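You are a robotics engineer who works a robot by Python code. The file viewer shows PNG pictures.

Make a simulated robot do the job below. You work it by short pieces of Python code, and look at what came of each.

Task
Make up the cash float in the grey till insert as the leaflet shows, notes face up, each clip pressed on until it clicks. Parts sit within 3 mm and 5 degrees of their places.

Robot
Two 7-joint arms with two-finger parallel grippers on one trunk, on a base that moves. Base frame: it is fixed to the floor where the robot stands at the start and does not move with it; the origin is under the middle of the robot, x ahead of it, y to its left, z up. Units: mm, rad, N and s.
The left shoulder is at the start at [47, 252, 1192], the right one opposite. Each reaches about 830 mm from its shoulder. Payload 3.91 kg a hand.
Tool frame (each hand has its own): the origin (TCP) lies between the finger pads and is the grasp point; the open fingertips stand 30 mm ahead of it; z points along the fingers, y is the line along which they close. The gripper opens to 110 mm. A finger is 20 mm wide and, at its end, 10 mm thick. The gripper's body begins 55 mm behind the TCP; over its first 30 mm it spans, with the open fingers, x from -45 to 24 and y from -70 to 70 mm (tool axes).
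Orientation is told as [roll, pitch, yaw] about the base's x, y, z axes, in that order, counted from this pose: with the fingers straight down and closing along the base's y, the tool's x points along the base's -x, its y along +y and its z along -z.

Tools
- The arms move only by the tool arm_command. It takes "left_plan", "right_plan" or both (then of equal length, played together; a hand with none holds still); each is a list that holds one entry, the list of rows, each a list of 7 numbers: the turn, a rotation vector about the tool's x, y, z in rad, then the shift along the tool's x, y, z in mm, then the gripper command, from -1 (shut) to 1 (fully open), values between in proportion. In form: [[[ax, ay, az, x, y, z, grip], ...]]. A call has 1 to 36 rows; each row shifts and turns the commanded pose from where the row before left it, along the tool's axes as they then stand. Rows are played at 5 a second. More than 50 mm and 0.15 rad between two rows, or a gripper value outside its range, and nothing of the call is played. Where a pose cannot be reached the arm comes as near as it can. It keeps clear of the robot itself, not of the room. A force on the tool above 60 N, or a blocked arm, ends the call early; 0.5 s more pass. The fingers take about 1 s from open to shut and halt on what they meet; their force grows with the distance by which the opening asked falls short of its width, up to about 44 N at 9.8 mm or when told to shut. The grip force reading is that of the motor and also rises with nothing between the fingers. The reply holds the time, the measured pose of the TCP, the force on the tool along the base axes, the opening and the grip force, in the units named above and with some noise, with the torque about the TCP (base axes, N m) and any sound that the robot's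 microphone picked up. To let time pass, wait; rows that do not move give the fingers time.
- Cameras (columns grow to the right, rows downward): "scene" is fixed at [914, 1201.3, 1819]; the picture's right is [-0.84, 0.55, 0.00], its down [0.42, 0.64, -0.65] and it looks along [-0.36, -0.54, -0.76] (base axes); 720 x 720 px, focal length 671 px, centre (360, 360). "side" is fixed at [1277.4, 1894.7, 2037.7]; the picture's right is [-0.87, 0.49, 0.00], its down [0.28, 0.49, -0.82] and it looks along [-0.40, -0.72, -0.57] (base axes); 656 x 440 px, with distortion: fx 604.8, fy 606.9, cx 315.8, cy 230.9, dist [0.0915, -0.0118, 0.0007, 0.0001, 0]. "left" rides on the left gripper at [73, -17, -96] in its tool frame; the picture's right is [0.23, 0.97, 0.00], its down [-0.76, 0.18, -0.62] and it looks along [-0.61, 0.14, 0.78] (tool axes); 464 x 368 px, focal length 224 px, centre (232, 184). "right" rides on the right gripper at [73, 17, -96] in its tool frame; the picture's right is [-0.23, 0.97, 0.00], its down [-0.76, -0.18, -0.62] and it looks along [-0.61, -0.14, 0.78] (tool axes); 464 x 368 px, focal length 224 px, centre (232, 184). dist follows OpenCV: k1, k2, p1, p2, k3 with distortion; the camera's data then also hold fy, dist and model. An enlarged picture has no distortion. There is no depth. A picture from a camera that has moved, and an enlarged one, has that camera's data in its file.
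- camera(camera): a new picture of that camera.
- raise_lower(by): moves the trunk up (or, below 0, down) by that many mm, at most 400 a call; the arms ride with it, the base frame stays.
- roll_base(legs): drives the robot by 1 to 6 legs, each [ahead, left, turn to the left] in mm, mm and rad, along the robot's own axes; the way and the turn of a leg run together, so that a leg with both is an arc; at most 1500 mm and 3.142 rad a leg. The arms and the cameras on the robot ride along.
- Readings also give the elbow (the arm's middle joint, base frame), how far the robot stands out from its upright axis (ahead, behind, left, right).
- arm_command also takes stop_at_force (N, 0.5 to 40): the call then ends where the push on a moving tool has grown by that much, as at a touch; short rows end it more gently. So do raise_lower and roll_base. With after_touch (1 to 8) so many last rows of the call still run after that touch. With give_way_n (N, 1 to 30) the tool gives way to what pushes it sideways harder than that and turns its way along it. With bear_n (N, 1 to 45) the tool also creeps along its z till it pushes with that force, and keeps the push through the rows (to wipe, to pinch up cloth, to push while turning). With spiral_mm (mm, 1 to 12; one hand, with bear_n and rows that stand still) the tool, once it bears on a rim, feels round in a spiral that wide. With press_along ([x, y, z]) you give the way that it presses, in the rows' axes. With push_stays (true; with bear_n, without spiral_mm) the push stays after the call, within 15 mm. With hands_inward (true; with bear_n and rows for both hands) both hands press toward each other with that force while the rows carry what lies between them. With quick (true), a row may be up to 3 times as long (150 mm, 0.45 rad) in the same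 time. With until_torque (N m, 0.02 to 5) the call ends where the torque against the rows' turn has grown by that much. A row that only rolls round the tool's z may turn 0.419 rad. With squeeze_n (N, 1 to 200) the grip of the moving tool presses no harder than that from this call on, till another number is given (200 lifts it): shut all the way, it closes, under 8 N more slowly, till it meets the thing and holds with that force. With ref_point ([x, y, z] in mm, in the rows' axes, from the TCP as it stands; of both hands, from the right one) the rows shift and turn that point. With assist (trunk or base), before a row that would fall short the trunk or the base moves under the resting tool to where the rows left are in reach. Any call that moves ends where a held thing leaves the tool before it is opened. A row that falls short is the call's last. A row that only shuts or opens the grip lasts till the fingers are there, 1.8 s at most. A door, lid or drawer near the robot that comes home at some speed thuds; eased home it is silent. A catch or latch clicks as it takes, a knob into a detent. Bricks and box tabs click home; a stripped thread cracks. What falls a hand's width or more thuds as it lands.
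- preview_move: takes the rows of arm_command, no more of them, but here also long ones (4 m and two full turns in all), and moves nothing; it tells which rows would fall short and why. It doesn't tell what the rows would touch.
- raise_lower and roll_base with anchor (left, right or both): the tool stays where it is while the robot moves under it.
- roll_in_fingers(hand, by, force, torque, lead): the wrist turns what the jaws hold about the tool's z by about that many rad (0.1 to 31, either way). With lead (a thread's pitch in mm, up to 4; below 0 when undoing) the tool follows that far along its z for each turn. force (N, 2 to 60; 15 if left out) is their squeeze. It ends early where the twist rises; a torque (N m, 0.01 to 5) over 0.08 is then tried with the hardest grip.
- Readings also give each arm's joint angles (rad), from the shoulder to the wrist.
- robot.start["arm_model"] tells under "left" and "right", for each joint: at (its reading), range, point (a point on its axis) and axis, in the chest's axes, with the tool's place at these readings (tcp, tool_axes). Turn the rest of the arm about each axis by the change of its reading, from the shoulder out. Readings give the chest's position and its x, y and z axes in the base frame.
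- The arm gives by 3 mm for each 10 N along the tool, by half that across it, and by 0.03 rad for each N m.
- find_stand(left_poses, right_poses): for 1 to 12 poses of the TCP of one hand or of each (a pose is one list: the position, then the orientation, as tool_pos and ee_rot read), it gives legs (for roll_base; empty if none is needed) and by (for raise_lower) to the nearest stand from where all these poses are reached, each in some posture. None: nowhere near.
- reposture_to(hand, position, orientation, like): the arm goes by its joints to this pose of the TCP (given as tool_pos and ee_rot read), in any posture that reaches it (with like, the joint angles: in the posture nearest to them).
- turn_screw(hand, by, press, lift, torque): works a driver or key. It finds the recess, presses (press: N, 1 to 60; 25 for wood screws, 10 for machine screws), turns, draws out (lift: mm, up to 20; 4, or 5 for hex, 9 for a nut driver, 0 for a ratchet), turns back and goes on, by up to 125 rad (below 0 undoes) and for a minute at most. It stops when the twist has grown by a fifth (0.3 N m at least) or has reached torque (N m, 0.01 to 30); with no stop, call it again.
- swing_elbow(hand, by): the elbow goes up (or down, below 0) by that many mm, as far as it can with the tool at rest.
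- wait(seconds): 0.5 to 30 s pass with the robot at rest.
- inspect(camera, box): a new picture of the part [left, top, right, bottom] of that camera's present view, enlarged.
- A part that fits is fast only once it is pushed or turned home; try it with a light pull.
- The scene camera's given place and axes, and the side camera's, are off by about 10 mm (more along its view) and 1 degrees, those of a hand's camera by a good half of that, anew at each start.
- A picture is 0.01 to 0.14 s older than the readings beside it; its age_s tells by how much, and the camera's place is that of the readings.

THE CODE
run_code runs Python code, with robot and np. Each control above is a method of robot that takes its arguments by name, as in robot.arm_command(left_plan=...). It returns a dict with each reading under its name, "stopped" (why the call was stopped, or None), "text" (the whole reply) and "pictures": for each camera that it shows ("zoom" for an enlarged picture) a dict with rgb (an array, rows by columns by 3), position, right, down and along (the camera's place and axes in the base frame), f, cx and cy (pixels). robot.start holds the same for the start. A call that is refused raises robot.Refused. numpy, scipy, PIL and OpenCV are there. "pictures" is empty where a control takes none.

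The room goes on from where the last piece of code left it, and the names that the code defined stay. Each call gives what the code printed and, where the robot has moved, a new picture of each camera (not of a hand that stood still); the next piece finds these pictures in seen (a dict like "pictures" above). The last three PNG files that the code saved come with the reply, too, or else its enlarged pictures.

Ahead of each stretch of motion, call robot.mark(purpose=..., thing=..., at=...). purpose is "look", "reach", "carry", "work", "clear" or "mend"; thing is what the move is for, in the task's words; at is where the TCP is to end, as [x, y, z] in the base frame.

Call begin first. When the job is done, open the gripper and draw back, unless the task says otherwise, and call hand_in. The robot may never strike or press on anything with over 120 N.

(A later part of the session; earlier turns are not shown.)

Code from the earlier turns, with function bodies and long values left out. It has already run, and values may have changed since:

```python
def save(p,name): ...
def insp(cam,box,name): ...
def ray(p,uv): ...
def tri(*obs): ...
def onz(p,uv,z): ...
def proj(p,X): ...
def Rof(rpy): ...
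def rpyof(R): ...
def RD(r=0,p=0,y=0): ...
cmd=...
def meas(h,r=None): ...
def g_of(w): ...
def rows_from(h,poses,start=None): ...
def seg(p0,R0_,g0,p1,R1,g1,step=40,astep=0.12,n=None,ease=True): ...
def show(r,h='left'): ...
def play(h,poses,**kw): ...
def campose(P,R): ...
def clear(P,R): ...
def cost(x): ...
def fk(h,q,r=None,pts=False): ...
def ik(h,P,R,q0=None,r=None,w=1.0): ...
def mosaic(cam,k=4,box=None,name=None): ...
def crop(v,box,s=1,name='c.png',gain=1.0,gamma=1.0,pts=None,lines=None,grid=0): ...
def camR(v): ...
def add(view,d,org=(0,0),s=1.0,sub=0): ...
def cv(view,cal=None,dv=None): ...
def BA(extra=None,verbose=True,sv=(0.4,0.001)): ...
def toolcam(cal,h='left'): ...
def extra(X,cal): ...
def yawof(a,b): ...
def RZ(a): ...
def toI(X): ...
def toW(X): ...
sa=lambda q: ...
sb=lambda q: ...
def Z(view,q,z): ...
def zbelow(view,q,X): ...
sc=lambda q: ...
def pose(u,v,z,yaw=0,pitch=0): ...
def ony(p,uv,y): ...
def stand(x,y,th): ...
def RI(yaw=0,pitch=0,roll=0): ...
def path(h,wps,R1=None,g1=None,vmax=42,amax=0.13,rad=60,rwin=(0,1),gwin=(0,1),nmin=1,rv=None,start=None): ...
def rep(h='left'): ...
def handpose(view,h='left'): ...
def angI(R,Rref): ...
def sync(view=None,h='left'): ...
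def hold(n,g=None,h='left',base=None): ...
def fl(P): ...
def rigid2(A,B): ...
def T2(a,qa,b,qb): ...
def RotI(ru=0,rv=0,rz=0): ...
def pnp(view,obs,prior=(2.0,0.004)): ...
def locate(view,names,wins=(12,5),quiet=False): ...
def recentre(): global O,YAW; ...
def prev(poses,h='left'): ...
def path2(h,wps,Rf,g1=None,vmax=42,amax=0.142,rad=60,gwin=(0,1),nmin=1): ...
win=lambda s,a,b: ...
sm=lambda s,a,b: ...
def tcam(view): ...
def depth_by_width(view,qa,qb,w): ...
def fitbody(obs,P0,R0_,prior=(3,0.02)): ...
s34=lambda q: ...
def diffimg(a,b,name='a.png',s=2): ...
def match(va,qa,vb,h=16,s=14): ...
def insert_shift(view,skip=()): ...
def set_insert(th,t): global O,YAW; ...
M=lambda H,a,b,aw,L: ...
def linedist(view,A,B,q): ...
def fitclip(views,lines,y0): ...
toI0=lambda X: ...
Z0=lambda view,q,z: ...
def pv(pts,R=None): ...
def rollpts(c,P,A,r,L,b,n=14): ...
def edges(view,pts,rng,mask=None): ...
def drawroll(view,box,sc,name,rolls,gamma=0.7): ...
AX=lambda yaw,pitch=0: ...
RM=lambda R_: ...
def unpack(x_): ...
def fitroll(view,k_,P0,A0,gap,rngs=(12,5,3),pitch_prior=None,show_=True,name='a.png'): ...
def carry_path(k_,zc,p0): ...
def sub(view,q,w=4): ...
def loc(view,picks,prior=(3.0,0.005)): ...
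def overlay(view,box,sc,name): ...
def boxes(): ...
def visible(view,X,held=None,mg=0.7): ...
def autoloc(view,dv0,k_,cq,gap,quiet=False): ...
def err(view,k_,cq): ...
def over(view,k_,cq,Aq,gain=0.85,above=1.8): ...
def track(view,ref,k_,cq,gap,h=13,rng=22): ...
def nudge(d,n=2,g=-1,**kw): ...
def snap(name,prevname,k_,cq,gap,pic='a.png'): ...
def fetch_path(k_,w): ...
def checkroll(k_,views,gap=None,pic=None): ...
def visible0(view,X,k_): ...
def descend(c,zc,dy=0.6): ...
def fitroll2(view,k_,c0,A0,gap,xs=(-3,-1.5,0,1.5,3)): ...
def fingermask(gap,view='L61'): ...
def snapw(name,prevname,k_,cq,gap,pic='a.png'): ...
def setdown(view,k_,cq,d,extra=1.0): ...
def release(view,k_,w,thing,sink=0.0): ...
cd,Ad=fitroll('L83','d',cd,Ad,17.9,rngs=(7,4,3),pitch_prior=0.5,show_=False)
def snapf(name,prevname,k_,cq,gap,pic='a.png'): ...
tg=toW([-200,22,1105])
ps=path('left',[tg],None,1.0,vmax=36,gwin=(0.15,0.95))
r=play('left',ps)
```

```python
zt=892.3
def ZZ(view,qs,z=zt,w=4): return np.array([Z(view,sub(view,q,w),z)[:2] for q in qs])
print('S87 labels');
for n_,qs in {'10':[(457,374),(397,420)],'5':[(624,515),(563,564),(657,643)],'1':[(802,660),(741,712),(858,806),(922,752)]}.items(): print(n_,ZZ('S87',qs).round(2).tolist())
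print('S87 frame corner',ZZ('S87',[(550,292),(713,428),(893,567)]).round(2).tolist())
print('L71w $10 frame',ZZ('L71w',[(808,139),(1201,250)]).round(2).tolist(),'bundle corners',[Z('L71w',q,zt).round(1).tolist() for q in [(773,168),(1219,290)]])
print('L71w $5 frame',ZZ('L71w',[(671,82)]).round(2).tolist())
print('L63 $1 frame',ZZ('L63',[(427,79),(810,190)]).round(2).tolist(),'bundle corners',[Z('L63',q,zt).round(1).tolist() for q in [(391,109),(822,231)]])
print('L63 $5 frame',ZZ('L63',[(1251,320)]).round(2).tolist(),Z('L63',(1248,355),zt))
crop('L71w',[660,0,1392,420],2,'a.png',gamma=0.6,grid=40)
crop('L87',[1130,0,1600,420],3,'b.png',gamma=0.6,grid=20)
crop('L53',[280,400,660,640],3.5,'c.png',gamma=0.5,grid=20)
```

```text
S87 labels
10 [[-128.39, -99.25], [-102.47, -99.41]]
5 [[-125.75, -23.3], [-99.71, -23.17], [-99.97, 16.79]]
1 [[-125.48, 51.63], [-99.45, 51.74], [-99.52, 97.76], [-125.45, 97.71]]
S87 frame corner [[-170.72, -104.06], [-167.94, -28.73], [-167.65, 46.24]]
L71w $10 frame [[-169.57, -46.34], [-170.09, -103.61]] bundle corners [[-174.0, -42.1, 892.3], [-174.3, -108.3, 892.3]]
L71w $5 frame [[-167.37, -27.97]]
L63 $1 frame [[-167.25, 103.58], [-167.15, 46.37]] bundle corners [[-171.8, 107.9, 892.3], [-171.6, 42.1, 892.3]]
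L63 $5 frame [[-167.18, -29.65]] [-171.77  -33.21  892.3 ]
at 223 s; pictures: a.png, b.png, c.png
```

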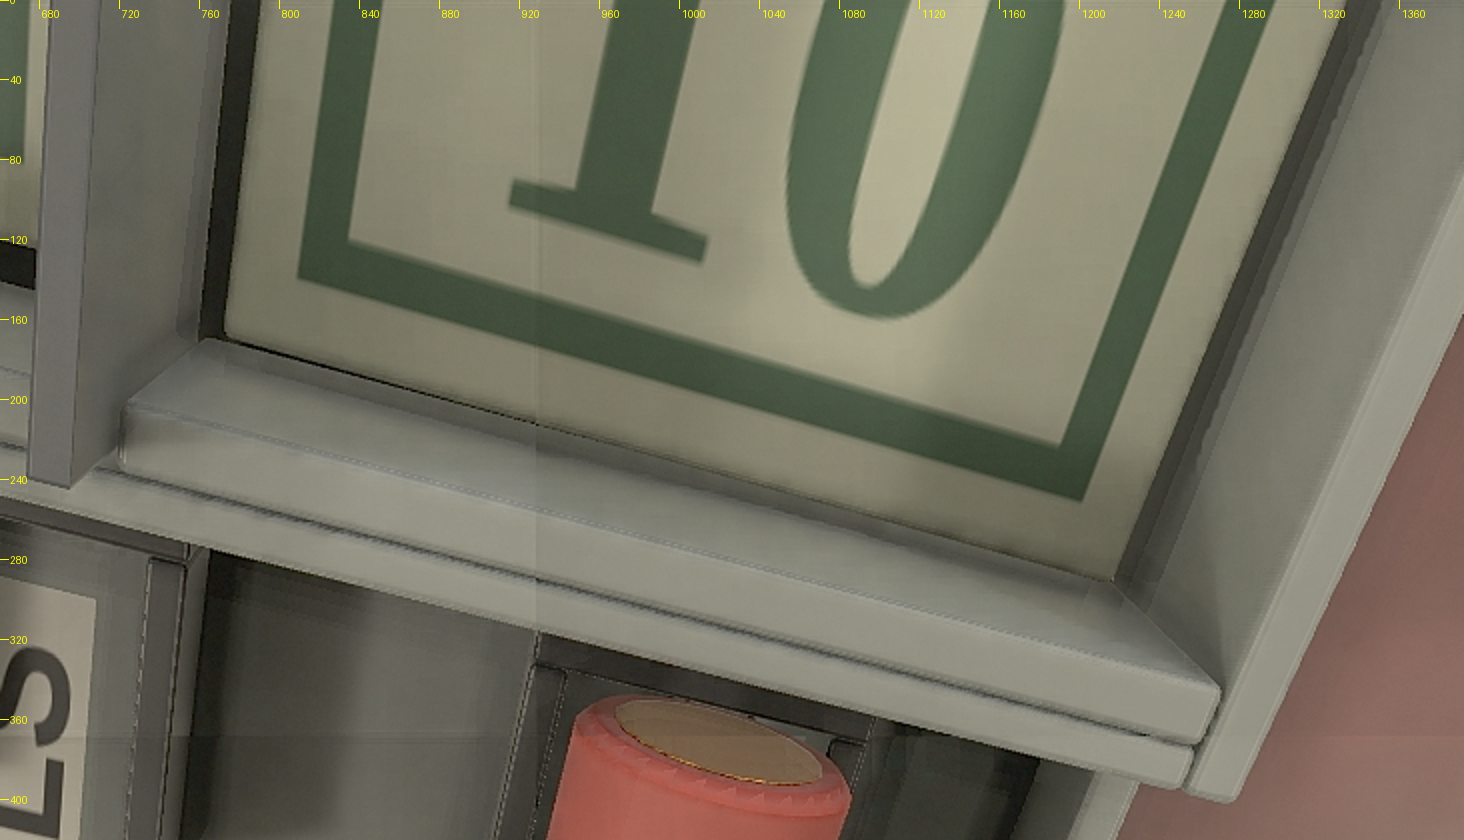

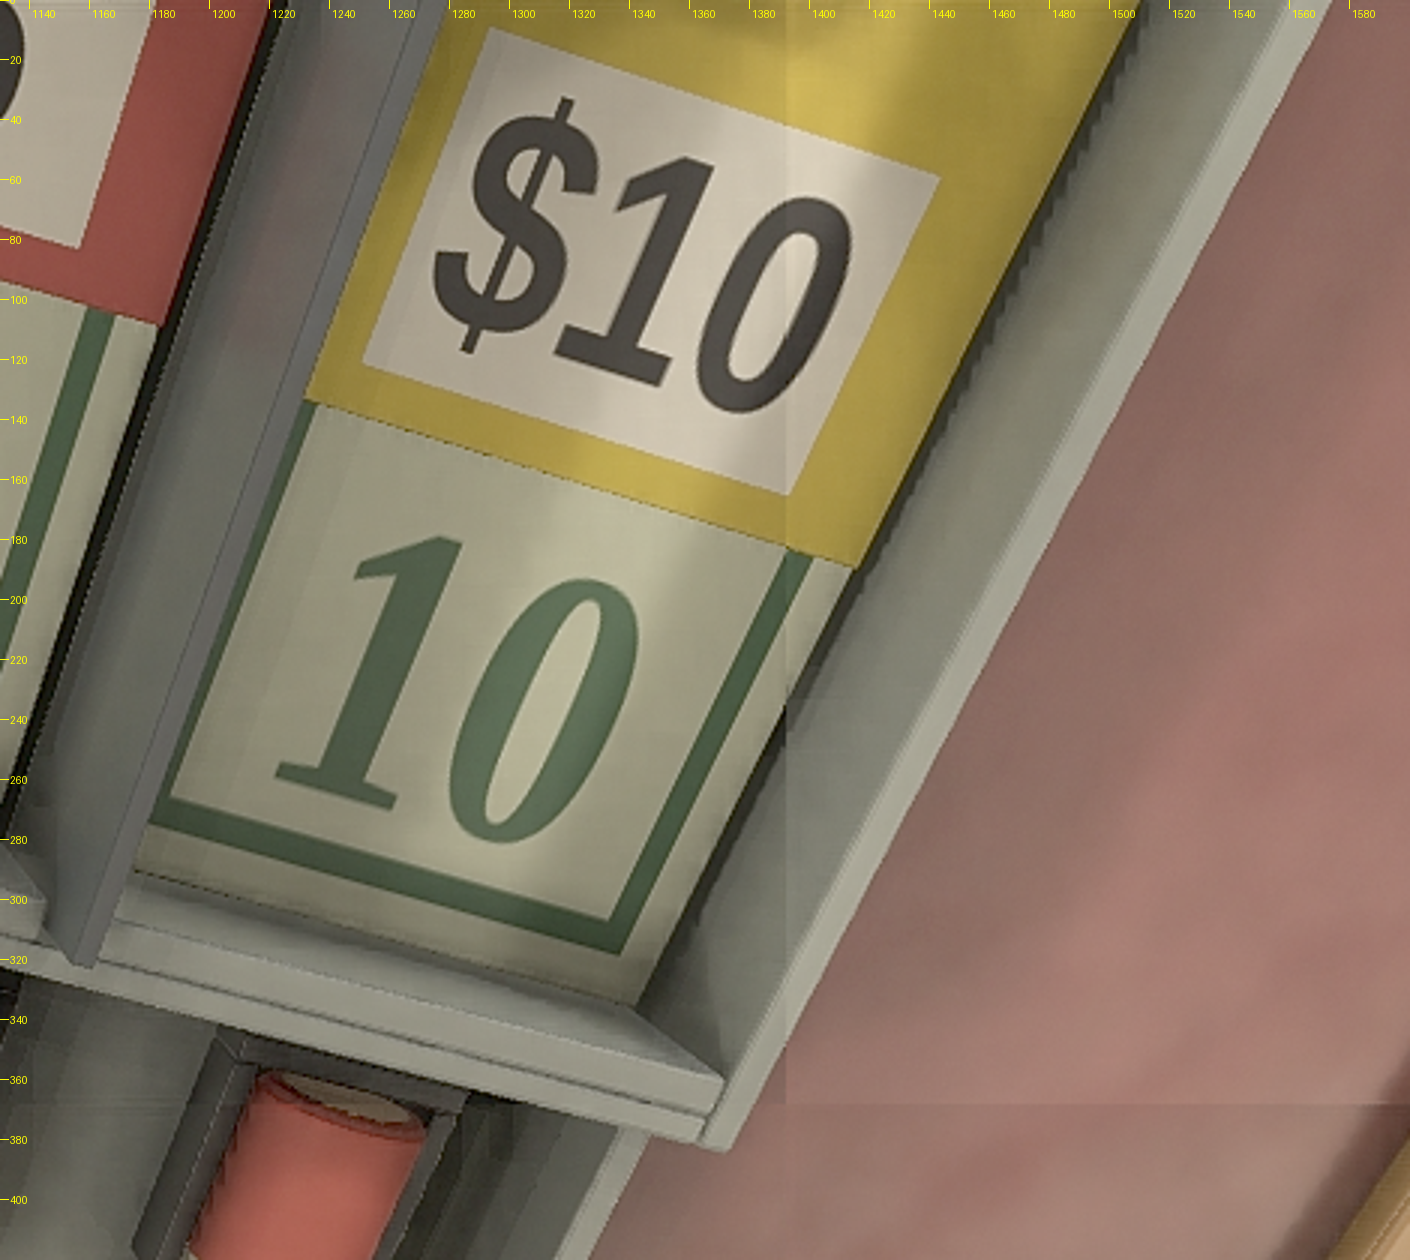

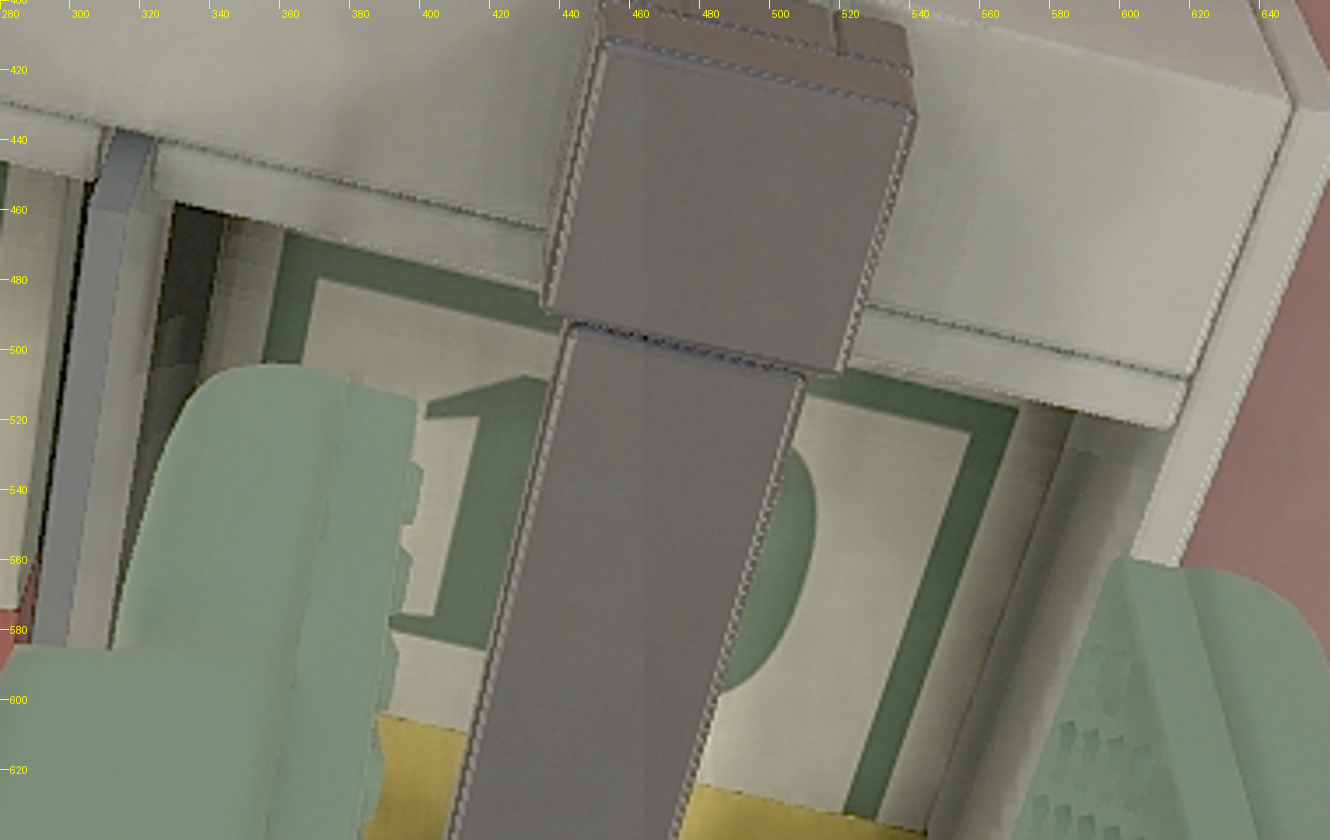

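```python
p,R=track('L87','L83',None,cd,110)
overlay('L87',[600,100,1450,650],1.3,'a.png')
for nm_,obs in {'near frame -v':[('L71w',(1201,250)),('L87',(1337.5,318.5)),('S87',(550,292))],'label near -v':[('L87',(1393.5,165.5)),('S87',(457,374))],'label far -v':[('L87',(1444,59.5)),('S87',(397,420))]}.items():
    X,e=tri(*[(cv(v_),sub(v_,q_,4)) for v_,q_ in obs]);print(nm_,toI(X),e)
for zt in (891.8,892.3,892.8):
    a=ZZ('L71w',[(834,120.5),(1190,222.5)],zt);b=ZZ('L53',[(370.5,480),(557.5,524)],zt)
    print(zt,'inner frame near',a.round(2).tolist(),'far',b.round(2).tolist(),'centre',np.r_[a,b].mean(0))
print('near wall inner top edge',[Z('L71w',q,913.6).round(2).tolist() for q in [(725,202),(1000,275),(1269,346)]])
print('near wall foot',[Z('L71w',q,882.2).round(2).tolist() for q in [(765,169),(900,207)]],[Z('L63',q,882.2).round(2).tolist() for q in [(372,131),(812,251)]])
print('far wall inner top edge',[Z('L53',q,913.6).round(2).tolist() for q in [(331,458),(430,481),(530,503.5),(612,522.5)]])
print('side walls', Z('L53',(614,522),913.6),Z('L71w',(1269,346),913.6),Z('L63',(349,153),913.6))
crop('L60',[420,330,1120,620],2,'b.png',gamma=0.5,grid=40)
```

```text
L87 13 9 med 0.78 dv [-0.   0.4 -2.  -0.3 -2.2  4.2] hand [-199.56   21.79 1105.85] [ 0.03 -0.26 -0.44]
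near frame -v [-170.39 -103.77  893.2 ] [0.5, 0.7, 0.2]
label near -v [-128.36  -99.55  892.3 ] [0.3, 0.3]
label far -v [-102.21  -99.63  892.7 ] [0.4, 0.4]
891.8 inner frame near [[-166.62, -49.36], [-167.1, -100.7]] far [[-27.02, -50.9], [-27.46, -102.14]] centre [-97.05 -75.77]
892.3 inner frame near [[-166.58, -49.4], [-167.06, -100.57]] far [[-26.8, -50.9], [-27.24, -102.03]] centre [-96.92 -75.73]
892.8 inner frame near [[-166.54, -49.44], [-167.01, -100.43]] far [[-26.58, -50.91], [-27.02, -101.92]] centre [-96.79 -75.68]
near wall inner top edge [[-175.8, -39.61, 913.6], [-175.92, -73.96, 913.6], [-175.99, -110.53, 913.6]]
near wall foot [[-175.79, -39.64, 882.2], [-176.02, -60.06, 882.2]] [[-175.95, 110.77, 882.2], [-175.35, 38.59, 882.2]]
far wall inner top edge [[-14.48, -41.2, 913.6], [-14.46, -64.85, 913.6], [-14.26, -89.46, 913.6], [-14.23, -110.29, 913.6]]
side walls [ -13.99 -110.72  913.6 ] [-175.99 -110.53  913.6 ] [-175.73  110.9   913.6 ]
at 223 s; pictures: a.png, b.png
```

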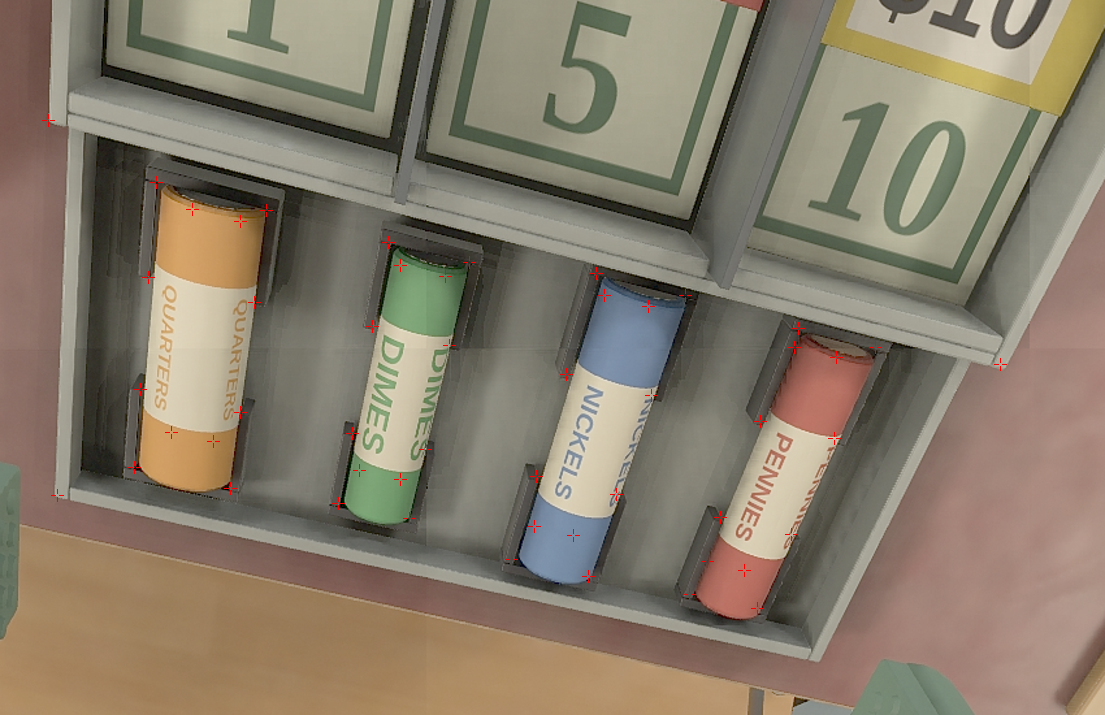

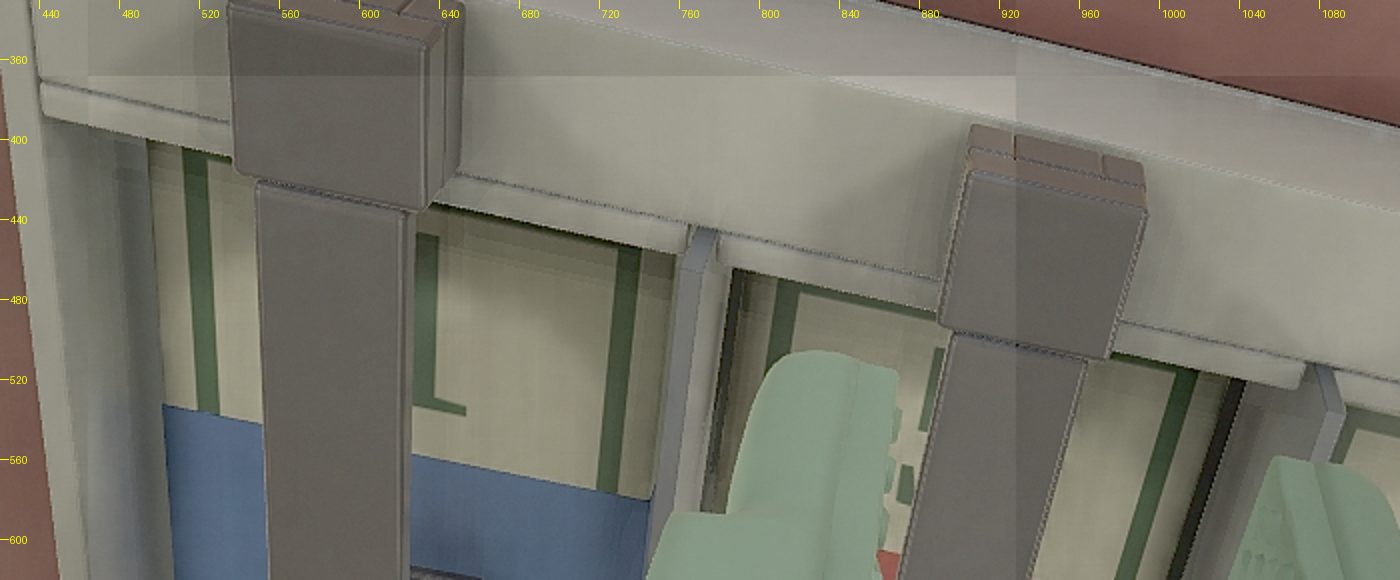

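```python
from PIL import Image
r1 = robot.camera(camera="scene")
p = r1["pictures"]["scene"]
Image.fromarray(np.asarray(p["rgb"]).astype(np.uint8)).save("final_scene.png")
r2 = robot.camera(camera="left")
p2 = r2["pictures"]["left"]
Image.fromarray(np.asarray(p2["rgb"]).astype(np.uint8)).resize((928,736), Image.LANCZOS).save("final_left.png")
print(r2["text"][:1500])
```

```text
taken
at 223 s; pictures: final_scene.png, final_left.png
```

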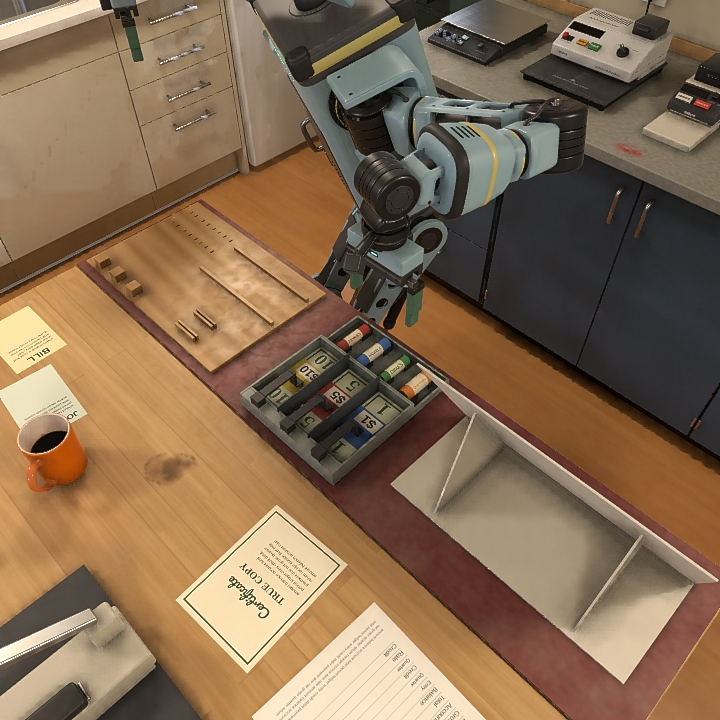

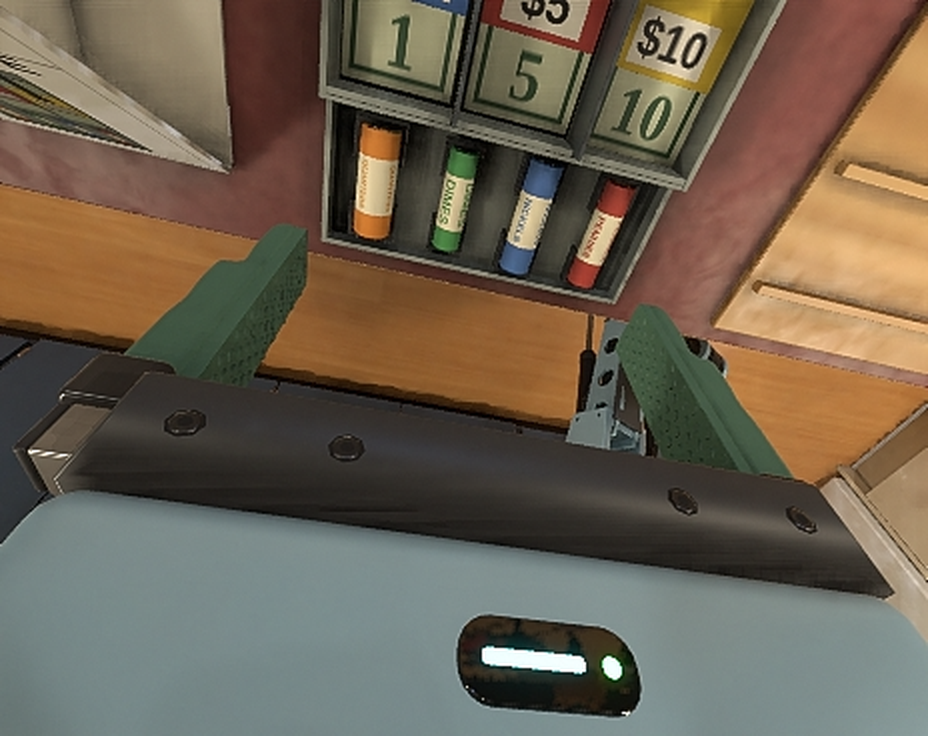

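Request:
hand_in()

```text
Handed in.
```

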